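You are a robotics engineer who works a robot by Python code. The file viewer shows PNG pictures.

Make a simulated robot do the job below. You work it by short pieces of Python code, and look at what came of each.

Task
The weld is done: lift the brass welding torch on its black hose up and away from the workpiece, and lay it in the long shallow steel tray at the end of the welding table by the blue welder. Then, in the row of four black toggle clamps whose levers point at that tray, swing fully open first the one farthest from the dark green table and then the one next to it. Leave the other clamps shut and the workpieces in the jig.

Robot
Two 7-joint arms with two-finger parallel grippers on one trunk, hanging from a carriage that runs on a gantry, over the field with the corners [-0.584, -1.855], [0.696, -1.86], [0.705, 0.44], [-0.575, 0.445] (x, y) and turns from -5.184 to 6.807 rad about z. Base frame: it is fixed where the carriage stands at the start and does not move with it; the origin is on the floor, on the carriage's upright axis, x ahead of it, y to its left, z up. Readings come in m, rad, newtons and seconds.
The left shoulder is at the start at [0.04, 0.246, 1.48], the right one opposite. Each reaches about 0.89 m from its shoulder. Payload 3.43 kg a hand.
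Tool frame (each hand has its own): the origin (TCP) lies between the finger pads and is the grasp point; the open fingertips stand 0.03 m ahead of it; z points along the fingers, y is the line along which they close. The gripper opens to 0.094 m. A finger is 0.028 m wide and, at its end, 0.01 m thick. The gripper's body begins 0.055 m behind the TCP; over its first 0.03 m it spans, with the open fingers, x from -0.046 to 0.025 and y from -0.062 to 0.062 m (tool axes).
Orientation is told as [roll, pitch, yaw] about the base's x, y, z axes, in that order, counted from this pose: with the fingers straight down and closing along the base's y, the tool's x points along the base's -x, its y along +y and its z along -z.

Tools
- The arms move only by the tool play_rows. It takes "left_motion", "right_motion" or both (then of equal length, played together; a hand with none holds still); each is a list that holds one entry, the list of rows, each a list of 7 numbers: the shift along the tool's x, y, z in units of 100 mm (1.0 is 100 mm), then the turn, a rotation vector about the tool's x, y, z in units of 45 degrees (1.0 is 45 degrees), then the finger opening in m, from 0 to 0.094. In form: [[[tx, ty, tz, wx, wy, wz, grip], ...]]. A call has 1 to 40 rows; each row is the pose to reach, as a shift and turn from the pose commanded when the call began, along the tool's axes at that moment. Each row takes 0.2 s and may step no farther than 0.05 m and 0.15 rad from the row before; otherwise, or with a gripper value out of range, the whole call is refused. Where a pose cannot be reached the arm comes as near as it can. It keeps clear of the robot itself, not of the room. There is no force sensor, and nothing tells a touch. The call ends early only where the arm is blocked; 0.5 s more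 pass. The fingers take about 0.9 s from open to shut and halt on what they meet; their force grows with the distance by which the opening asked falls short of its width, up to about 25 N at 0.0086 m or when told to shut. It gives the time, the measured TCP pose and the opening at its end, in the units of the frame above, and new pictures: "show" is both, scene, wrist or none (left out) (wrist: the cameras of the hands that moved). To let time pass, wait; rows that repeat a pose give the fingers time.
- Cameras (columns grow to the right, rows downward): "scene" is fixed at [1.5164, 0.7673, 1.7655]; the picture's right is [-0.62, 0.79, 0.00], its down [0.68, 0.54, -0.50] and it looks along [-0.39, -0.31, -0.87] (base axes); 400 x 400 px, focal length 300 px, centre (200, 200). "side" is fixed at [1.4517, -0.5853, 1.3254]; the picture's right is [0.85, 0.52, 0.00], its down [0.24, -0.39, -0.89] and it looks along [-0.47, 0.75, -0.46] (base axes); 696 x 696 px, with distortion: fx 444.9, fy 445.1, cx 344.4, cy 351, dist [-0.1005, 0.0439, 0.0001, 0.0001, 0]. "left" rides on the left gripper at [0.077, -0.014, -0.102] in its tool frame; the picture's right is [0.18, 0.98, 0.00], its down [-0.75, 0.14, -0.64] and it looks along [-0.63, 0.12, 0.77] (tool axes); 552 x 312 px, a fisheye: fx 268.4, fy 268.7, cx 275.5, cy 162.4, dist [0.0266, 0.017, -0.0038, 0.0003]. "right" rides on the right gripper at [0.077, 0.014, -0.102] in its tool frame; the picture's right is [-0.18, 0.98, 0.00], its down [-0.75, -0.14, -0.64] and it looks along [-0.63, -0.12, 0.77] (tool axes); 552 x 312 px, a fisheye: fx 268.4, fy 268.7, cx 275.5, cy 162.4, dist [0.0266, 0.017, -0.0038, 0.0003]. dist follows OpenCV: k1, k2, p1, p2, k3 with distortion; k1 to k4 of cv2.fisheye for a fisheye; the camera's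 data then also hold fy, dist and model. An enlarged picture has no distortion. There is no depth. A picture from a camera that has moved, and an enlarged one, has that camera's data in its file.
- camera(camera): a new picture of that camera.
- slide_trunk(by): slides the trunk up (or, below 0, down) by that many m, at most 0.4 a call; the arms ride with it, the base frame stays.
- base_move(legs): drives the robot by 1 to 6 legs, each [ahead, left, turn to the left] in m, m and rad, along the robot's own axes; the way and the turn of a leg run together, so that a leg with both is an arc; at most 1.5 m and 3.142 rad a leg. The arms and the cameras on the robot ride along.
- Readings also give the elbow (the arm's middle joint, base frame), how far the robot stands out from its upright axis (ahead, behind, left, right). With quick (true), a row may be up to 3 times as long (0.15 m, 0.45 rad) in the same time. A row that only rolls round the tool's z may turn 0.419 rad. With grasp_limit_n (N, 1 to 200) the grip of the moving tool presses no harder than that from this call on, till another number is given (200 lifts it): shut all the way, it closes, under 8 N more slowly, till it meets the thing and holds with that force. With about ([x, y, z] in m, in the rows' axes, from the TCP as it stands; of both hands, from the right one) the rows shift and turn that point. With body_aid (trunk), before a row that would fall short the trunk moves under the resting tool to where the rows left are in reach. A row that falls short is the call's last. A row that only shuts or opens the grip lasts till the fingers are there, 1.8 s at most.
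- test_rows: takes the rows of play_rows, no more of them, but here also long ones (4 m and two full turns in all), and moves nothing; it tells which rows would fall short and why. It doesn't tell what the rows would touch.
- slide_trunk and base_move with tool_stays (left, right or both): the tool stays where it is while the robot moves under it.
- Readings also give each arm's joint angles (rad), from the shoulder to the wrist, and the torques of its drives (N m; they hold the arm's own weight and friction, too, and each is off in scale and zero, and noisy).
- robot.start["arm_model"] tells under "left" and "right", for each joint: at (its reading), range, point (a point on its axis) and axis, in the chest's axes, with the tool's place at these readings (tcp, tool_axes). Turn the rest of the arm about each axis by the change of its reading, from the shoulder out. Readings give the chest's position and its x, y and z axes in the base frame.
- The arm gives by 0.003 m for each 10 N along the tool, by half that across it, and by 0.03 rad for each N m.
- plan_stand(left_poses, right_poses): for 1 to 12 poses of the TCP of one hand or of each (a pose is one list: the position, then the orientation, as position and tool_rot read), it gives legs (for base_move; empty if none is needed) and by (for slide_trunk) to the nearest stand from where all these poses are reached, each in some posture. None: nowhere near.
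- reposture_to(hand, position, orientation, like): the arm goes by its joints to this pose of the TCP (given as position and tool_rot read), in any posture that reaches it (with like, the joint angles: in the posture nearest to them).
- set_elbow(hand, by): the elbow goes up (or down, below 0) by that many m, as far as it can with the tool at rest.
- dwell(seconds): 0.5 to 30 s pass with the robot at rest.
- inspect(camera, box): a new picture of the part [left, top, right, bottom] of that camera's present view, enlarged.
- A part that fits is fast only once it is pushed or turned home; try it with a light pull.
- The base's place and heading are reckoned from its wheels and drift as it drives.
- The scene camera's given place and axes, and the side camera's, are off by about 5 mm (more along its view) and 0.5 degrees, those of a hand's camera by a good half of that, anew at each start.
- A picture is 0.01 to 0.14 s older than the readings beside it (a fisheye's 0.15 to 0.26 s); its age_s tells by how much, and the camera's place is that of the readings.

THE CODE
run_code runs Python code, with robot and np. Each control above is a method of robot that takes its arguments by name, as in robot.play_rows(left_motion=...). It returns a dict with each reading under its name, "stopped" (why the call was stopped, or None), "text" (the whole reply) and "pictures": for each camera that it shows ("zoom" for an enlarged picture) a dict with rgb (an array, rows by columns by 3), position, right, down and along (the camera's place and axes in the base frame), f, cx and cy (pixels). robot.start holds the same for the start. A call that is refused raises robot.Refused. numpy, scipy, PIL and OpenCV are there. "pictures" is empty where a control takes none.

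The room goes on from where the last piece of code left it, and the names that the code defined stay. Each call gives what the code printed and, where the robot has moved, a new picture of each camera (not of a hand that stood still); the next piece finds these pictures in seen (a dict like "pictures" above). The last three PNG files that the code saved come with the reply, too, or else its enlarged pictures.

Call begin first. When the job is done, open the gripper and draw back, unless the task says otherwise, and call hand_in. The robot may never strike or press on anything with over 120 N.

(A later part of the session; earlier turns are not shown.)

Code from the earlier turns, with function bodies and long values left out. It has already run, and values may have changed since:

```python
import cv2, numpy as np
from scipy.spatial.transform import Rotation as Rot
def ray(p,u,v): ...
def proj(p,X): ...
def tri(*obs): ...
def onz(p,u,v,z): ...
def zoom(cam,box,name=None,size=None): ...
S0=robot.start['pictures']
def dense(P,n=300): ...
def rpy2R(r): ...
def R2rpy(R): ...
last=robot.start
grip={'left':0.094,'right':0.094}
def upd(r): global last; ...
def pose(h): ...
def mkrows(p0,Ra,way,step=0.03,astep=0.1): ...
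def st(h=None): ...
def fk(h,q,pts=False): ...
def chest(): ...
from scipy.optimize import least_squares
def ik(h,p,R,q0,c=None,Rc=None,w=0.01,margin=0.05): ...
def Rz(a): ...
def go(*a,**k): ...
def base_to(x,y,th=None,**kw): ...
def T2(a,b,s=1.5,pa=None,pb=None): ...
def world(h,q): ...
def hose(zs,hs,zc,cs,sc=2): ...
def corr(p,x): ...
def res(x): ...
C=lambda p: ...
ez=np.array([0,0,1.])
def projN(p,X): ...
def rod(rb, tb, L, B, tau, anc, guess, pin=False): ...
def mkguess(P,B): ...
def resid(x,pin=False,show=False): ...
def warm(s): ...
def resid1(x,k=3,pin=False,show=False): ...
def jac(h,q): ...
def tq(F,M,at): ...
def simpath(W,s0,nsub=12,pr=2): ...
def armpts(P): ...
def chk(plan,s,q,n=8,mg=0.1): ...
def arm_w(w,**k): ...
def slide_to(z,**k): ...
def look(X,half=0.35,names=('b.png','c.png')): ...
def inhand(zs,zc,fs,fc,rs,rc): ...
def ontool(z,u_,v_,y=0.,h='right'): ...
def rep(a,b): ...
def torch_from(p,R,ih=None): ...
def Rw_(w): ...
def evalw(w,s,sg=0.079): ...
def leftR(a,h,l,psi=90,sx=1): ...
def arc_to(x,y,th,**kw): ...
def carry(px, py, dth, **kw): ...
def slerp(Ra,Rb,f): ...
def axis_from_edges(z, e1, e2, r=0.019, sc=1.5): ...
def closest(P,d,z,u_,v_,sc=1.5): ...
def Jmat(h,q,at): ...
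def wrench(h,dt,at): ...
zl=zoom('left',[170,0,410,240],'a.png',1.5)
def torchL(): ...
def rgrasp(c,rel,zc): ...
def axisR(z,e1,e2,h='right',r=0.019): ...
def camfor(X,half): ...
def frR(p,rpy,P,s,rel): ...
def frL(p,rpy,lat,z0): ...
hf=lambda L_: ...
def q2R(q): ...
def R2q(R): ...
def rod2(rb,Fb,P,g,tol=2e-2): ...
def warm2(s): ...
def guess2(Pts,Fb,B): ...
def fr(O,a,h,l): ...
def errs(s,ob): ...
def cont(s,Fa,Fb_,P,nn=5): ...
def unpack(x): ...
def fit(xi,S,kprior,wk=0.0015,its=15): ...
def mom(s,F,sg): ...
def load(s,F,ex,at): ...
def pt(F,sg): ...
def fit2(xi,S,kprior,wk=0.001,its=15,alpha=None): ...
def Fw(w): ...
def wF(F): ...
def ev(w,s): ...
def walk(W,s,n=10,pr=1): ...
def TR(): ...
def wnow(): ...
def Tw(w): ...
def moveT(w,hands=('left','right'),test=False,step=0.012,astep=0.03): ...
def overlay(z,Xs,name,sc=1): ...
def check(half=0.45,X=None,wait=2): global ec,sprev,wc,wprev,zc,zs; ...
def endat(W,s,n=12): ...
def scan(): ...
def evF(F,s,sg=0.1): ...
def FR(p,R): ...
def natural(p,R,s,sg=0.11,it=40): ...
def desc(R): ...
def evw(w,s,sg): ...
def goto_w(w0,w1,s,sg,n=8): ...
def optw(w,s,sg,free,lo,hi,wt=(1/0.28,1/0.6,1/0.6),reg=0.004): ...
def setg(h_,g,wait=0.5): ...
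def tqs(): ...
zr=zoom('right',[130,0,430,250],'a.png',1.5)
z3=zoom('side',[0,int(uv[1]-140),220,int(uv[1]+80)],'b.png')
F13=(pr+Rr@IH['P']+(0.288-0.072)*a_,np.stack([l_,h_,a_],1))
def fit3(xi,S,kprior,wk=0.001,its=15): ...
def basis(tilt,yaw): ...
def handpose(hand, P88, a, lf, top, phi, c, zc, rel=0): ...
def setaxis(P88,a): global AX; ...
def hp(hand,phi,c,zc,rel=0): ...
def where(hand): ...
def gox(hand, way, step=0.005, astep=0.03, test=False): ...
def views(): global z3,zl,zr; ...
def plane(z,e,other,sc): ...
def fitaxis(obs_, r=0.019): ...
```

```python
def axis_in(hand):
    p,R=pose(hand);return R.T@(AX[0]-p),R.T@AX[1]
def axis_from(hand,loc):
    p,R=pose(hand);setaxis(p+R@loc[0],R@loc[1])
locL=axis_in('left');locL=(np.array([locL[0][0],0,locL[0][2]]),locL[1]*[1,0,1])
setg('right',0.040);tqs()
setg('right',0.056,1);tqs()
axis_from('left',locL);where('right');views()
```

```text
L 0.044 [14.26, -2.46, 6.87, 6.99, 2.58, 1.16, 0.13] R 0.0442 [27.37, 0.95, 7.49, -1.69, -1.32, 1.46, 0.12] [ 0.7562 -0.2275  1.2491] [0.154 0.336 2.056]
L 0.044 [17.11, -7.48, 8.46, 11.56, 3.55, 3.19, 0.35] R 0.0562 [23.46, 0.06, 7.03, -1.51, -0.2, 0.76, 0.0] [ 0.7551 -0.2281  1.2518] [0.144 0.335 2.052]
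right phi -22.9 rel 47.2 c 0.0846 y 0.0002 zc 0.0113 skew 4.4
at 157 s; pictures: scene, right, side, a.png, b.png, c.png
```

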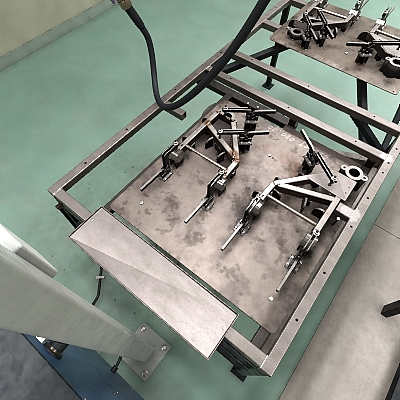

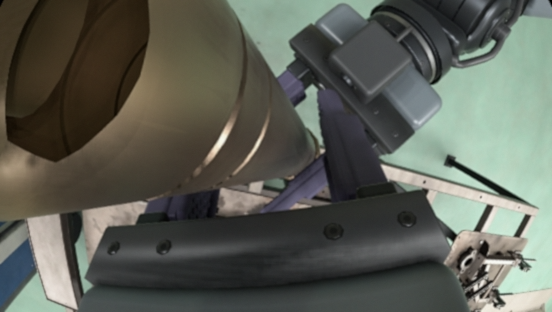

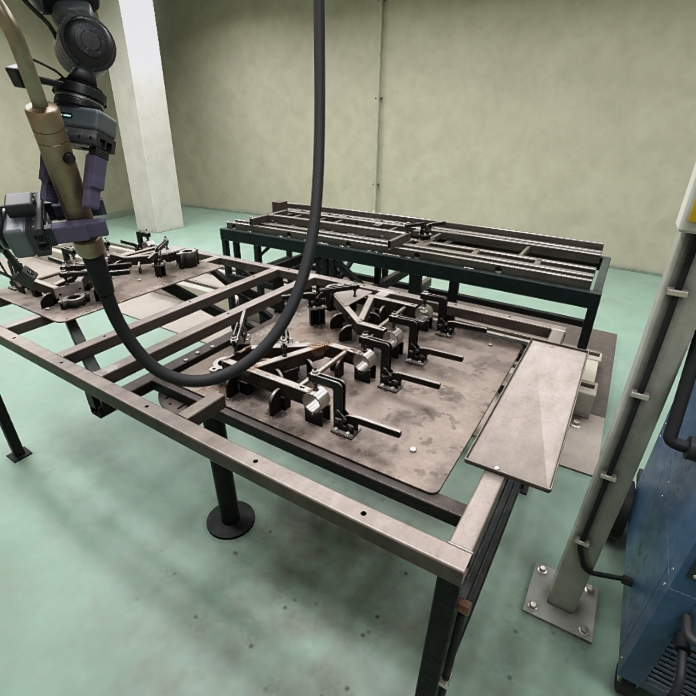

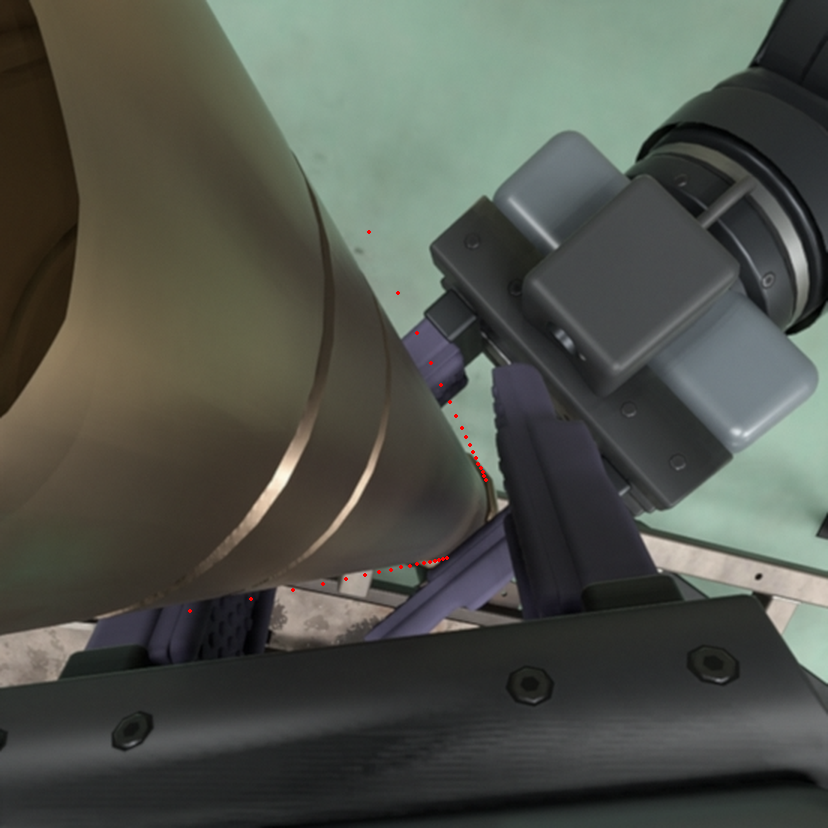

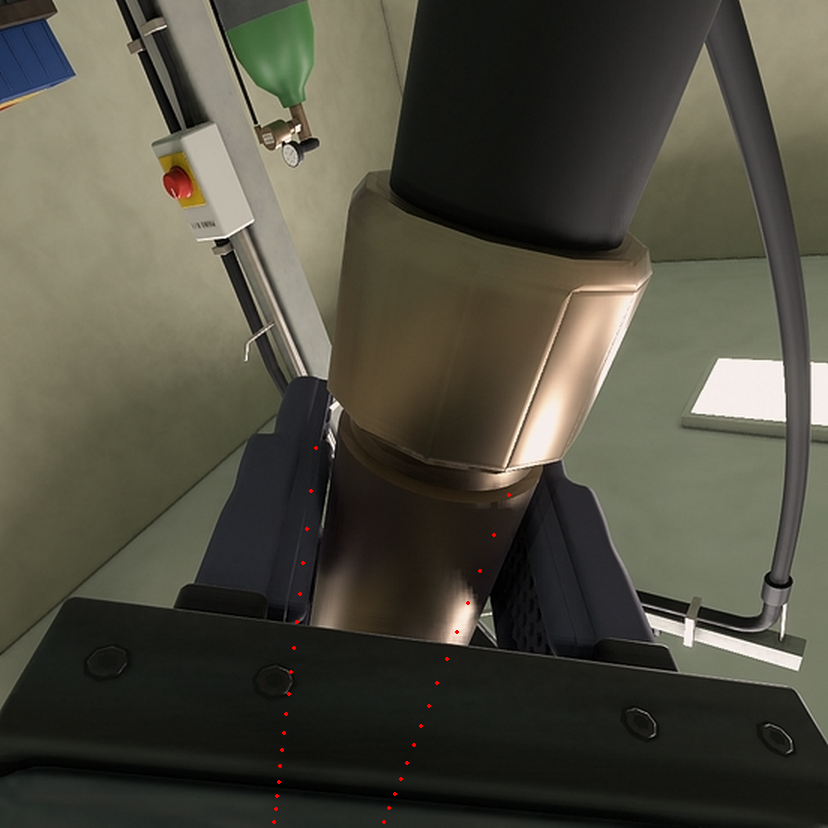

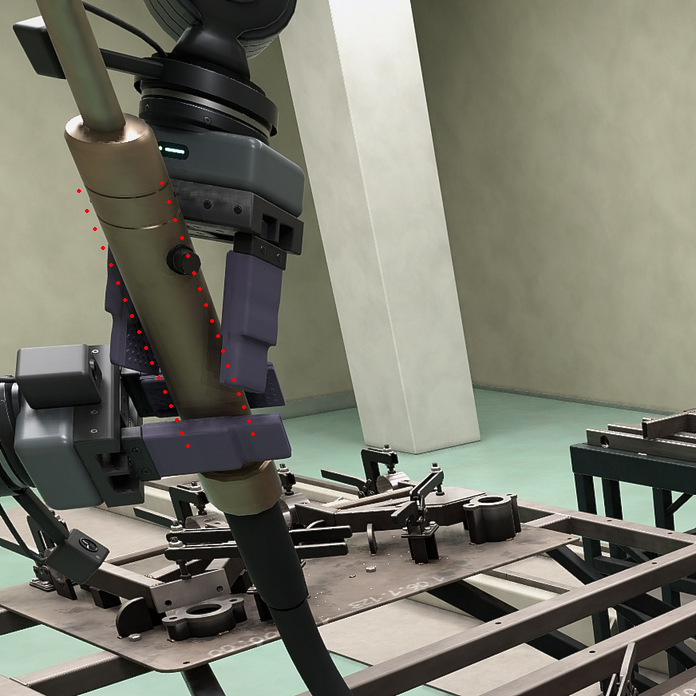

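```python
locL=(locL[0]+[0,0,0.0005],locL[1])
p,R=pose('right');gox('right',[(p-0.055*R[:,2],R,0.075)],step=0.008)
# torch frame (l,h,a) tracked in the left hand
pl,Rl=pose('left');a_=AX[1];hR=-(R[:,2]-a_*(R[:,2]@a_));hR/=np.linalg.norm(hR)
hL=Rl.T@hR
def Fnow(hand,loc,hloc):
    p,R=pose(hand);a_=R@loc[1];a_/=np.linalg.norm(a_);h_=R@hloc;h_=h_-a_*(h_@a_);h_/=np.linalg.norm(h_)
    return (p+R@loc[0]+0.2*a_,np.stack([np.cross(h_,a_),h_,a_],1))
print(wF(Fnow('left',locL,hL)))
AX0=AX
for tl_,yw in((64,141),(60,128),(56,125)):
    setaxis(np.array([0.755,-0.232,1.245]),basis(tl_,yw)[0]);q=np.array(last['right_joint angles']);print(tl_,yw)
    for phi in(-10,-25,-50,-80):
        q,e1,e2=ik('right',*hp('right',phi,0.088,-0.006,18),q,margin=0.08);print('  ',phi,q.round(2),round(e1,4),round(e2,3))
    q=np.array(last['left_joint angles'])
    for phi in(94,125):
        q,e1,e2=ik('left',*hp('left',phi,0.134,-0.007),q,margin=0.08);print('  L',phi,q.round(2),round(e1,4),round(e2,3))
AX=AX0
```

```text
[  0.7543  -0.2309   1.2382  63.8342 141.8236  22.9208]
64 141
   -10 [ 1.66 -0.2  -2.49  1.11 -1.39  0.89  1.91] 0.0132 0.136
   -25 [ 1.61 -0.14 -2.49  1.02 -1.39  1.07  1.94] 0.0132 0.122
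   -50 [ 1.55 -0.02 -2.49  0.94 -1.25  1.37  2.13] 0.0089 0.076
   -80 [ 1.37  0.15 -2.27  0.79 -1.34  1.54  2.2 ] 0.0 0.0
  L 94 [ 0.55  0.32 -1.71  1.44  0.89 -0.09  0.25] 0.0 0.0
  L 125 [ 0.31 -0.09 -1.52  0.94  1.36  0.07  0.2 ] 0.0 0.0
60 128
   -10 [ 1.62 -0.17 -2.49  1.02 -1.39  1.    2.01] 0.0057 0.055
   -25 [ 1.57 -0.11 -2.49  0.92 -1.39  1.18  2.02] 0.0028 0.024
   -50 [ 1.46  0.11 -2.24  0.88 -1.39  1.24  2.14] 0.0 0.0
   -80 [ 1.17  0.5  -1.64  1.1  -1.22  1.02  2.54] 0.0 0.0
  L 94 [ 0.67  0.38 -1.77  1.43  0.73  0.07  0.32] 0.0 0.0
  L 125 [ 0.38  0.06 -1.58  1.06  1.21  0.16  0.24] 0.0 0.0
56 125
   -10 [ 1.62 -0.15 -2.49  1.02 -1.35  1.01  2.06] 0.0 0.0
   -25 [ 1.58 -0.01 -2.36  1.   -1.33  1.07  2.12] 0.0 0.0
   -50 [ 1.44  0.27 -2.06  1.04 -1.28  1.06  2.3 ] 0.0 0.0
   -80 [ 1.13  0.59 -1.59  1.22 -1.08  0.96  2.63] 0.0 0.0
  L 94 [ 0.71  0.39 -1.8   1.42  0.71  0.11  0.3 ] 0.0 0.0
  L 125 [ 0.4   0.08 -1.59  1.05  1.18  0.22  0.23] 0.0 0.0
at 158 s; pictures: scene, right, side
```

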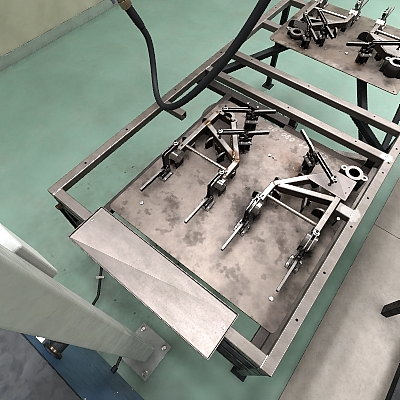

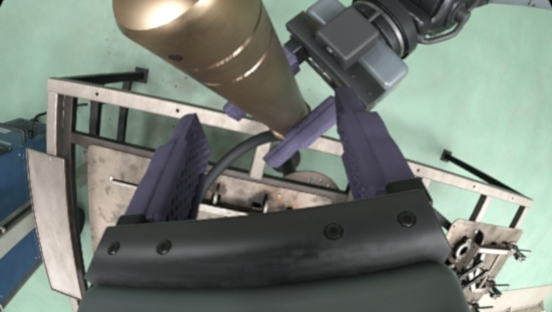

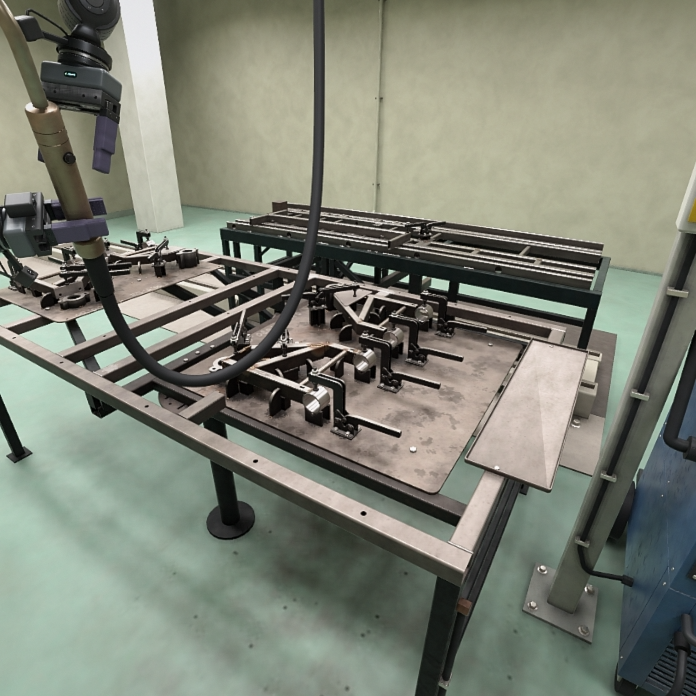

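```python
p,R=pose('right');gox('right',[(p+0.035*hR,R,0.075)],step=0.012)
setaxis(np.array([0.755,-0.232,1.245]),basis(58,124)[0])
pl,Rl=pose('left');_,Rt_=hp('left',122,0.134,-0.007)
Pt=AX[0]-Rt_@locL[0]
gox('left',[(Pt,Rt_,0.0)],astep=0.018,step=0.003);upd(robot.dwell(seconds=1))
axis_from('left',locL);where('left');print(wF(Fnow('left',locL,hL)))
wayR=[(*hp('right',-30,0.088,0.075,30),0.075),(*hp('right',-55,0.088,0.07,22),0.075),(*hp('right',-80,0.086,0.06,18),0.07)]
gox('right',wayR,step=0.015,astep=0.07,test=True)
gox('right',wayR,step=0.015,astep=0.07);st();where('right');views()
```

```text
left phi 122.5 rel -0.1 c 0.1337 y -0.0000 zc -0.0062 skew -0.0
[  0.7564  -0.2313   1.2488  58.6067 123.1993  -5.6162]
20 every row is in reach
left pos [ 0.7462 -0.2065  1.2112] rpy [ 2.14  -1.023 -0.996] open 0.0435 
  q [0.447, 0.133, -1.653, 1.131, 1.143, 0.157, 0.267] tq [16.12, -10.14, 5.84, 10.85, 3.55, 2.68, 0.34] elb [0.414, -0.5106, 1.315]
right pos [ 0.8049 -0.2023  1.2709] rpy [0.97  0.907 1.632] open 0.0701 
  q [1.258, 0.611, -1.712, 1.108, -1.176, 1.127, 2.559] tq [23.35, 1.04, 7.13, 0.76, -0.05, 1.71, -0.03] elb [1.0792, -0.3373, 1.5257]
  t 168.9 base [0.6832, -0.6792, 1.622] chest [0.6852, -0.6816, 1.6236] stopped None
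right phi -80.1 rel 18.0 c 0.0865 y 0.0002 zc 0.0602 skew 0.3
at 169 s; pictures: scene, right, left, side, a.png, b.png, c.png
```

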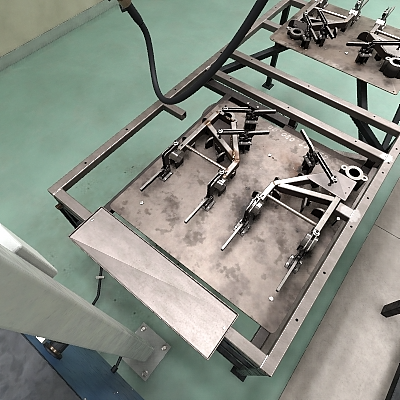

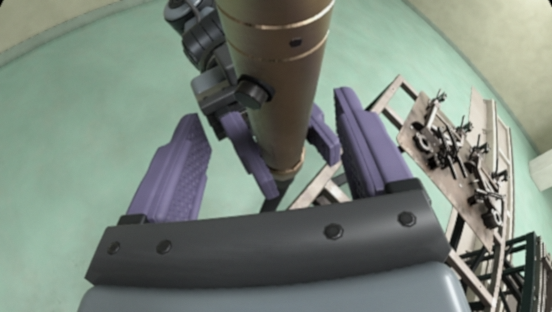

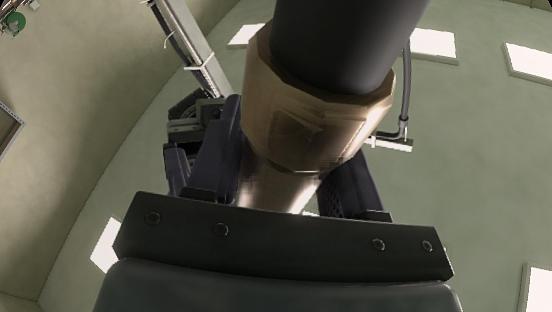

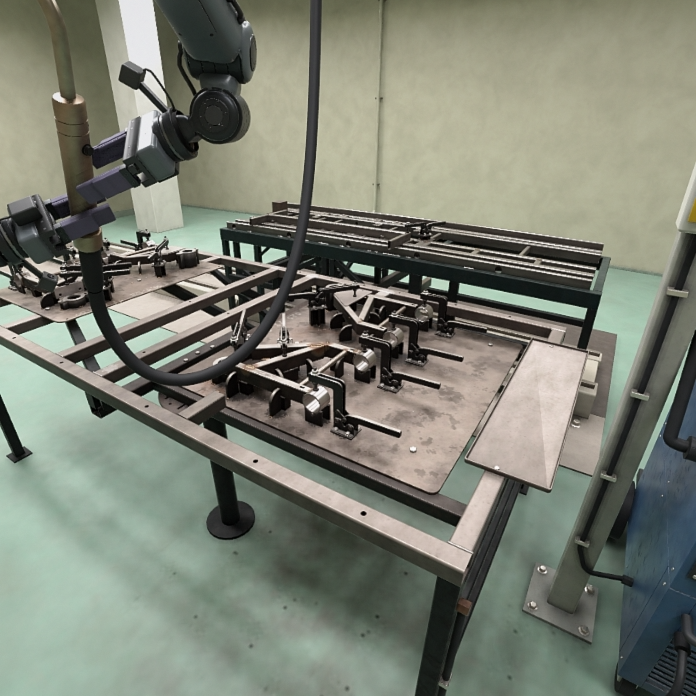

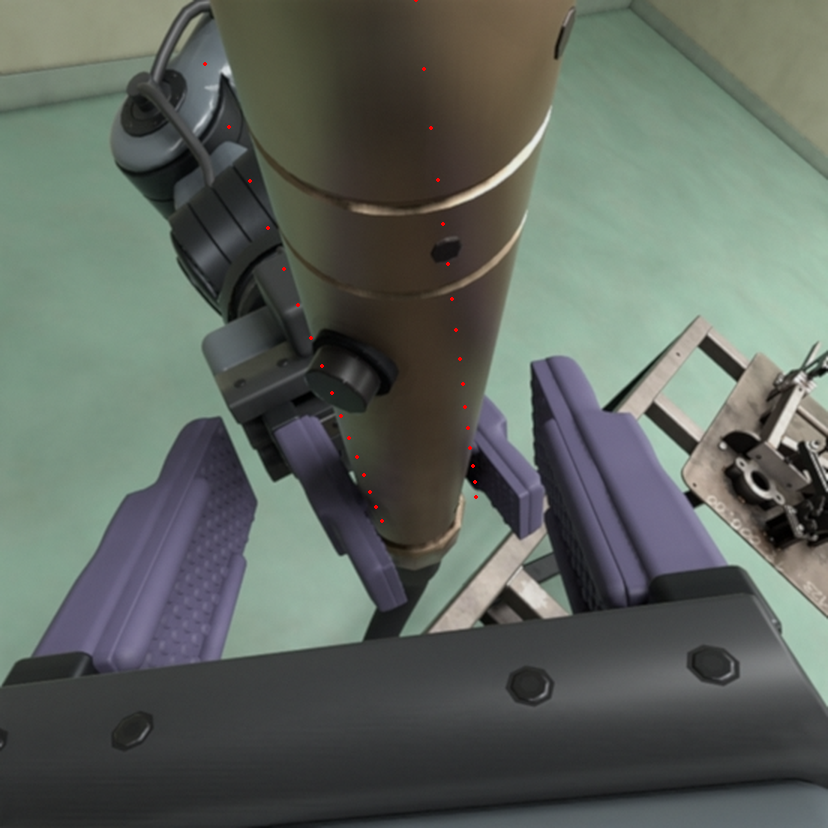

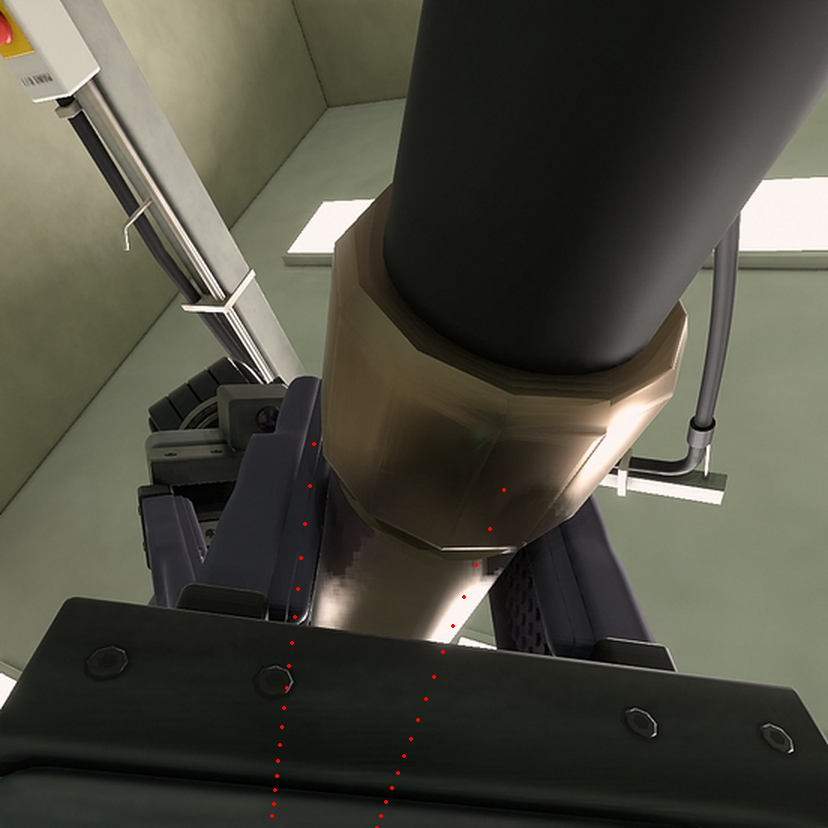

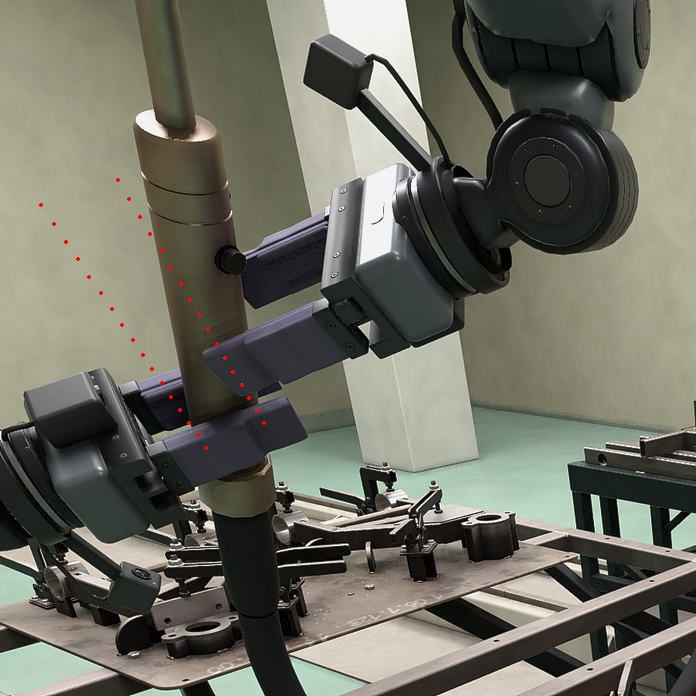

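```python
hprev=Fnow('left',locL,hL)[1][:,1]
axisR(zr,((252,135),(335,400)),((549,110),(472,455)))
fitaxis([(zr,((252,135),(335,400)),((549,110),(472,455)),1.5,1),(z3,((134,135),(186,420)),((220,135),(246,310)),1,0.5)])
locL=axis_in('left');print(locL);print(wF(Fnow('left',locL,hL)))
X=tri((zr,340/1.5,378/1.5),(z3,234,262));v=X[0]-AX[0];print('button',X,'along',0.088+v@AX[1],'phi',np.degrees(np.arctan2(v@AX[2],v@AX[3])))
views()
```

```text
axis at x=0 [0.     0.0039 0.0437] dir [-0.8052 -0.1098  0.5827] rel 35.9 lat -6.3
shift [-0.0152  0.0055  0.3004 -0.1757] res [-0.0006 -0.0005 -0.0007 -0.0006  0.      0.0006  0.0007  0.0012]
tilt 63.2 yaw 162.2
left phi 88.1 rel -19.3 c 0.1365 y -0.0027 zc -0.0060 skew 0.8
right phi -118.3 rel 35.8 c 0.0801 y 0.0039 zc 0.0409 skew -6.3
(array([-0.0458, -0.0033,  0.01  ]), array([ 0.9438,  0.0132, -0.3303]))
[  0.7665  -0.2191   1.2516  63.2033 162.1985  27.7454]
button (array([ 0.8148, -0.2215,  1.2995]), [0.0015, 0.0015]) along 0.02422367450092104 phi -148.31877240965417
at 169 s; pictures: a.png, b.png, c.png
```

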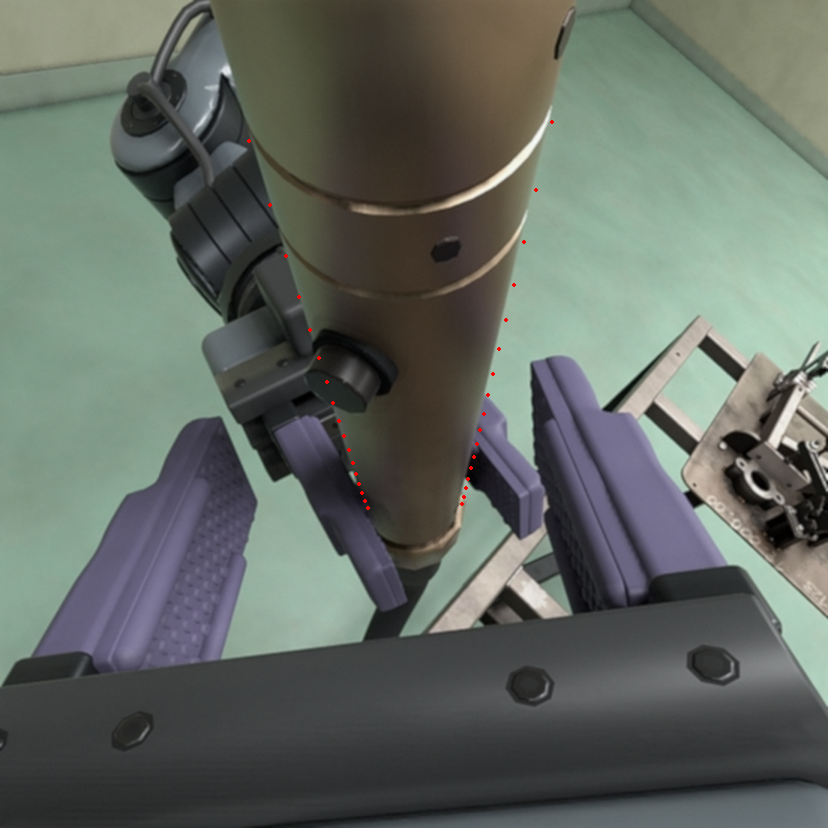

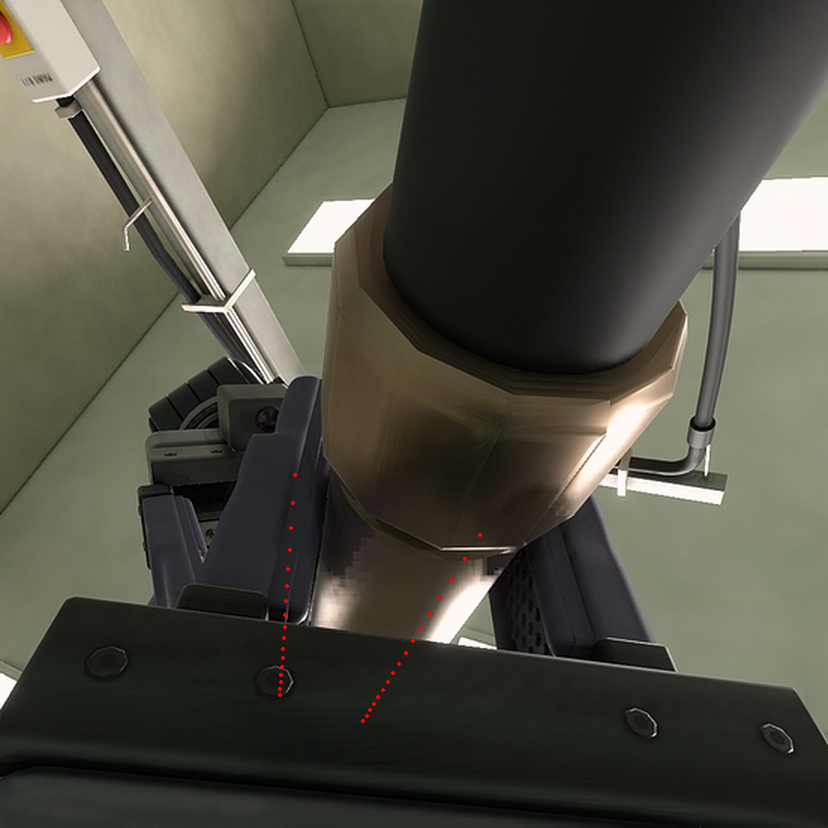

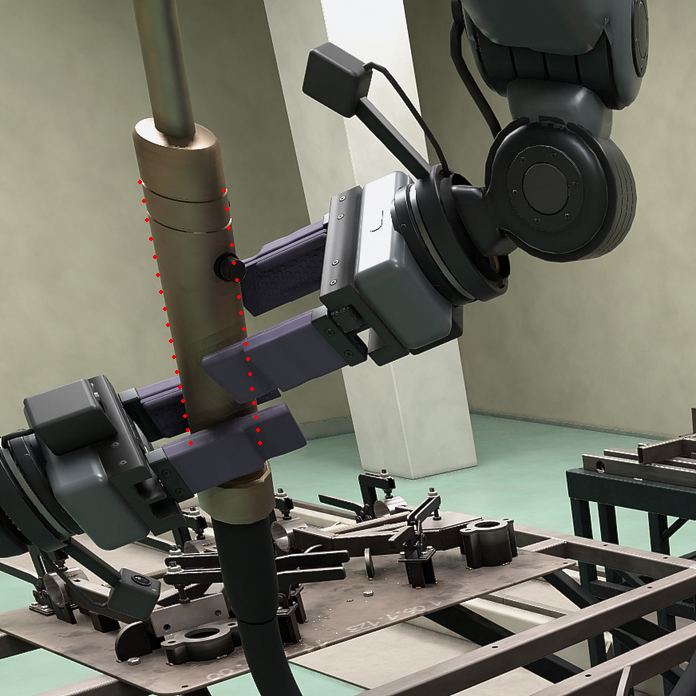

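```python
def az(v): return np.degrees(np.arctan2(v[1],v[0]))
bL=pose('left')[1].T@(np.cos(np.radians(-148.3))*AX[3]+np.sin(np.radians(-148.3))*AX[2])
wayR=[(*hp('right',-105,0.083,0.05,37),0.07),(*hp('right',-92,0.088,0.04,38),0.066)]
gox('right',wayR+[(*hp('right',-92,0.089,0.004,38),0.06)],step=0.008,astep=0.04,test=True)
gox('right',wayR,step=0.008,astep=0.04);where('right');tqs();views()
```

```text
16 every row is in reach
right phi -92.2 rel 37.9 c 0.0885 y -0.0003 zc 0.0404 skew -0.2
L 0.0435 [16.35, -9.61, 5.84, 10.91, 3.52, 2.77, 0.3] R 0.0702 [25.91, 0.17, 5.36, -2.75, -0.22, 1.35, 0.04] [ 0.7875 -0.1923  1.273 ] [0.703 0.793 1.764]
at 172 s; pictures: scene, right, side, a.png, b.png, c.png
```

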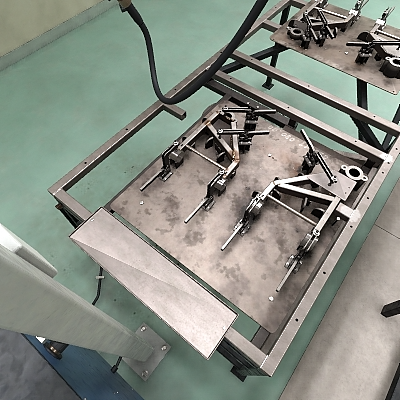

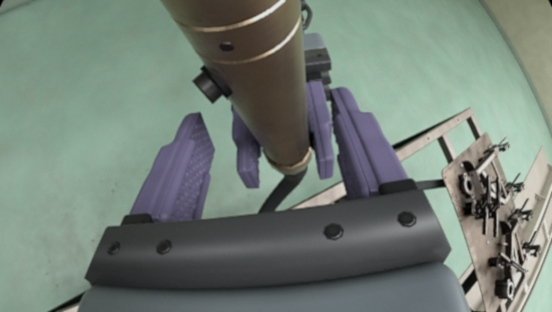

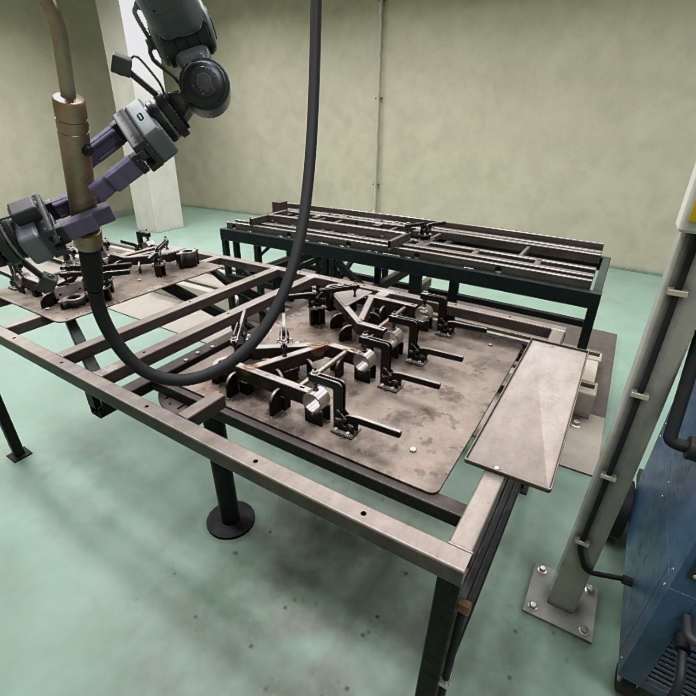

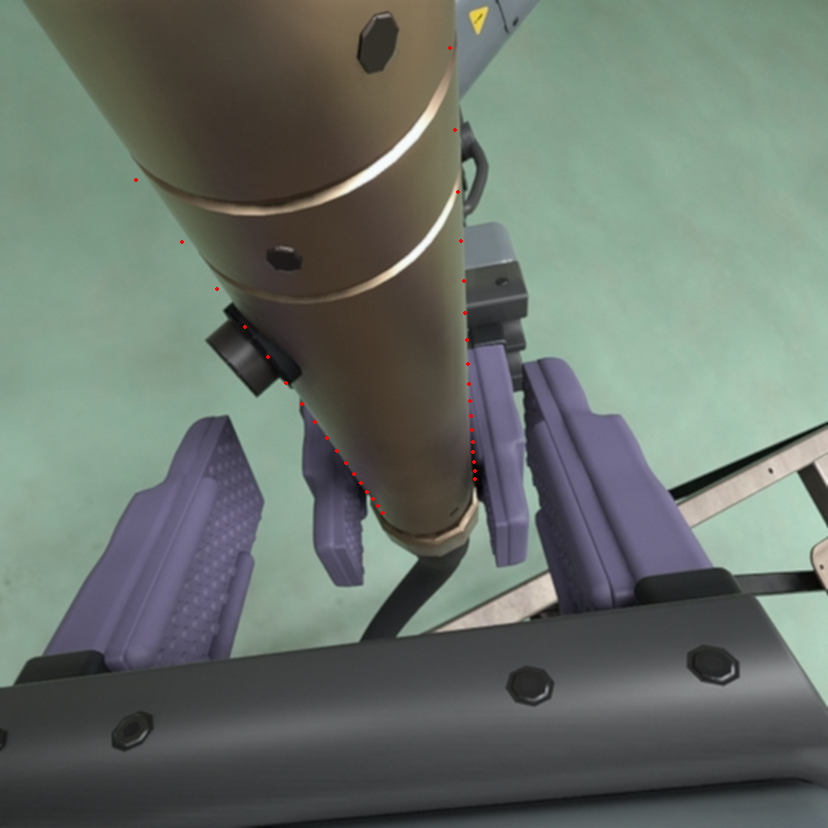

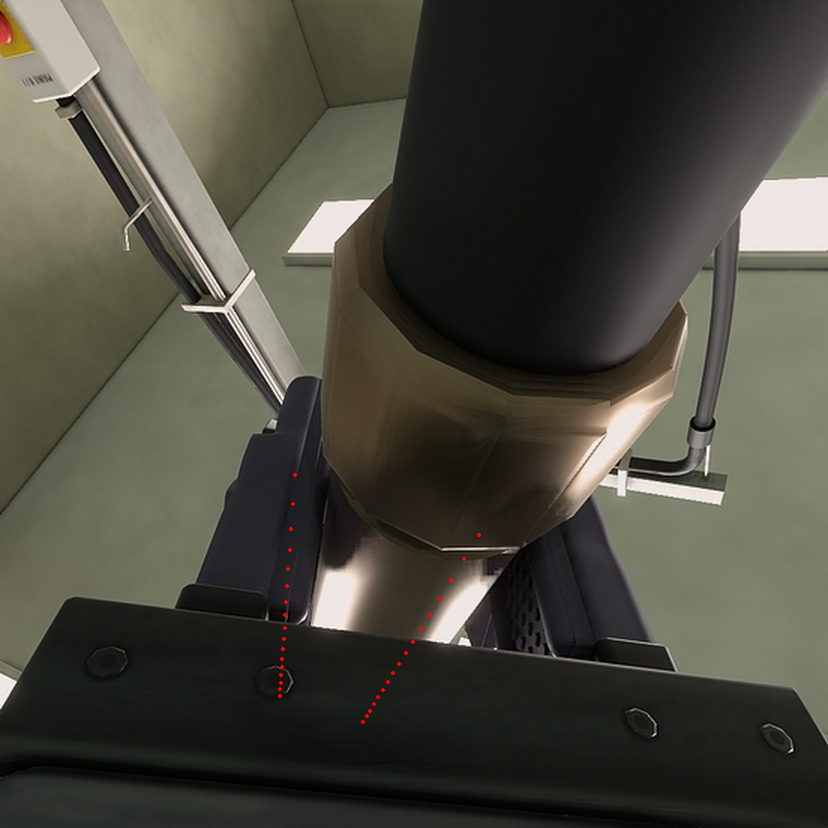

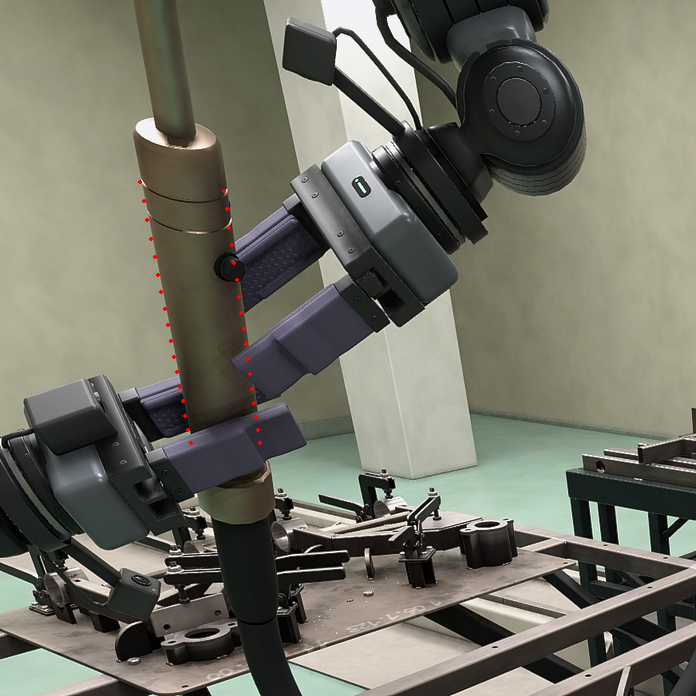

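```python
P_,R_=hp('right',-92,0.089,0.003,38)
go('right',P_+0.001*R_[:,1],R_,g=0.06,step=0.006);where('right');tqs()
setg('right',0.0);tqs();where('right');views()
```

```text
right phi -92.2 rel 37.9 c 0.0871 y -0.0014 zc 0.0021 skew -0.2
L 0.0435 [16.21, -9.95, 5.77, 10.43, 3.48, 2.72, 0.33] R 0.0602 [24.36, 0.19, 6.58, -1.01, -0.15, 1.38, 0.04] [ 0.7669 -0.2174  1.2542] [0.703 0.793 1.764]
L 0.0435 [17.17, -8.23, 7.45, 10.12, 4.32, 2.23, 0.55] R 0.0433 [23.53, 0.34, 4.88, -1.02, -0.51, 1.23, -0.03] [ 0.7667 -0.2169  1.2538] [0.699 0.791 1.762]
right phi -92.0 rel 38.1 c 0.0879 y -0.0015 zc 0.0026 skew -0.1
at 176 s; pictures: scene, right, side, a.png, b.png, c.png
```

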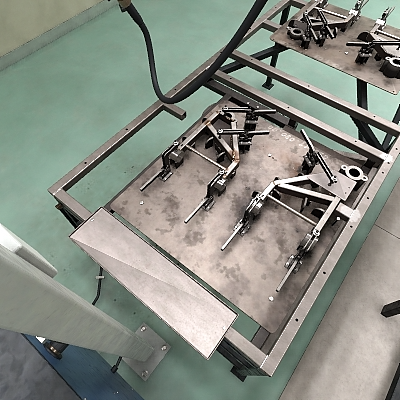

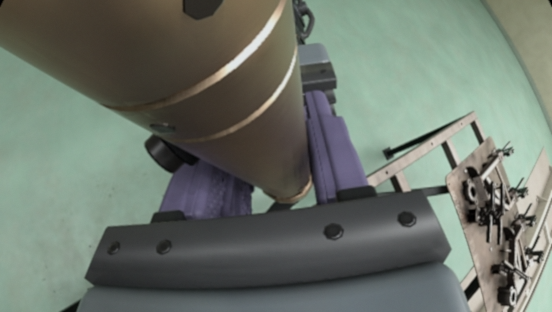

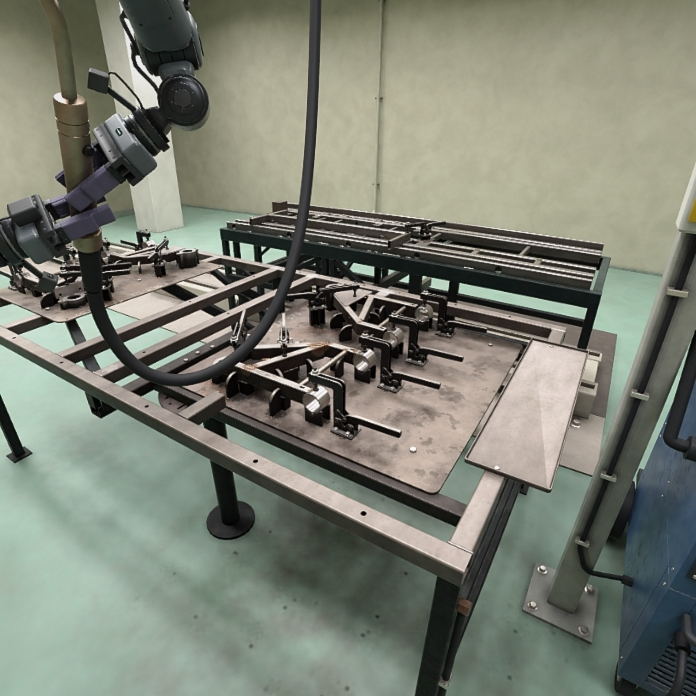

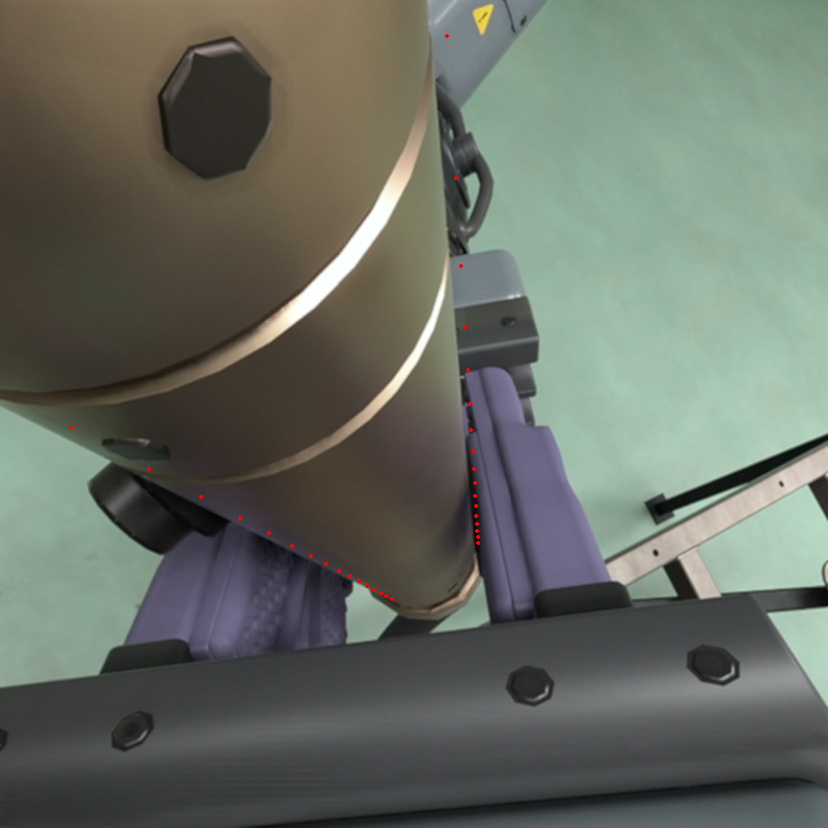

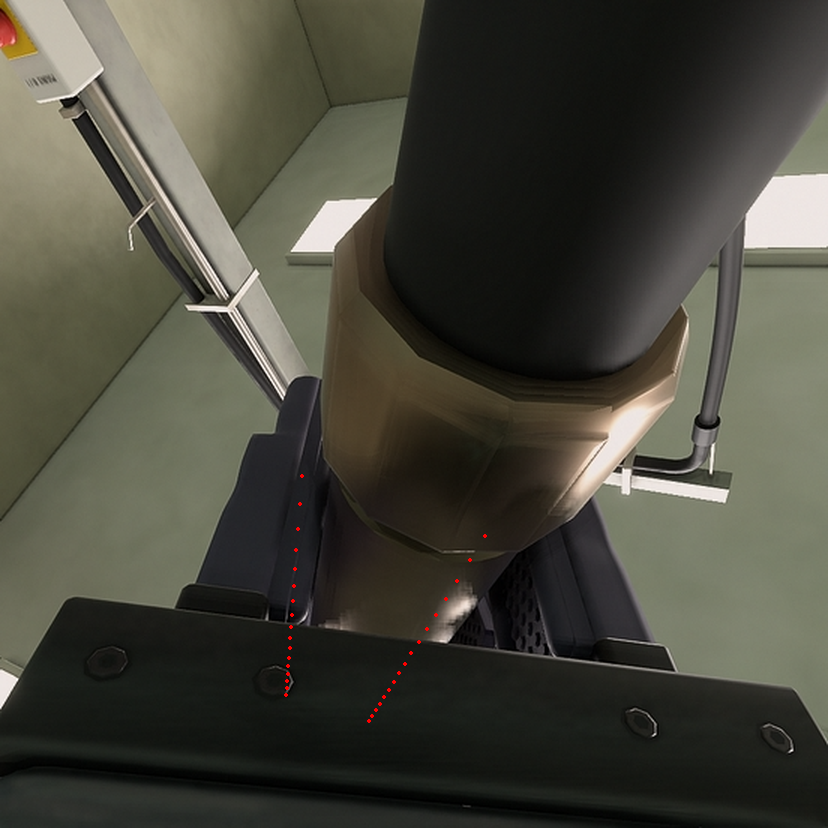

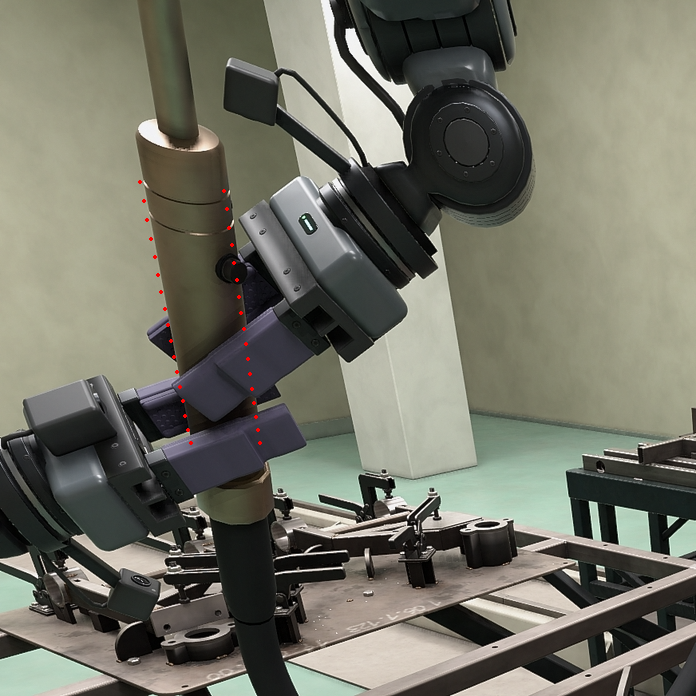

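```python
locR=axis_in('right');bR=pose('right')[1].T@(pose('left')[1]@bL)
setg('left',0.040);tqs()
setg('left',0.056);tqs()
setg('left',0.074);tqs()
p,R=pose('left');go('left',p-0.06*R[:,2],R,step=0.012);tqs()
axis_from('right',locR);views()
```

```text
L 0.0439 [17.02, -8.31, 7.67, 9.26, 4.14, 1.97, 0.32] R 0.0432 [23.74, 0.71, 5.18, -0.64, -0.73, 1.46, 0.11] [ 0.7677 -0.2164  1.2526] [0.703 0.786 1.769]
L 0.0558 [10.92, -5.35, 3.41, 5.94, 1.36, 0.74, 0.0] R 0.0432 [30.7, 0.12, 9.87, -0.78, -0.51, 4.84, 0.09] [ 0.7677 -0.218   1.2498] [0.695 0.787 1.766]
L 0.0736 [11.28, -5.36, 3.81, 5.98, 1.37, 0.72, -0.06] R 0.0432 [30.6, -0.3, 9.78, -0.81, -0.5, 4.82, 0.08] [ 0.7677 -0.218   1.2498] [0.695 0.787 1.766]
L 0.0736 [8.76, -3.8, 3.13, 6.2, 1.35, 0.91, -0.07] R 0.0432 [30.08, -0.43, 9.97, -0.94, -0.48, 4.73, 0.1] [ 0.7677 -0.218   1.2499] [0.695 0.787 1.766]
at 181 s; pictures: scene, right, left, side, a.png, b.png, c.png
```

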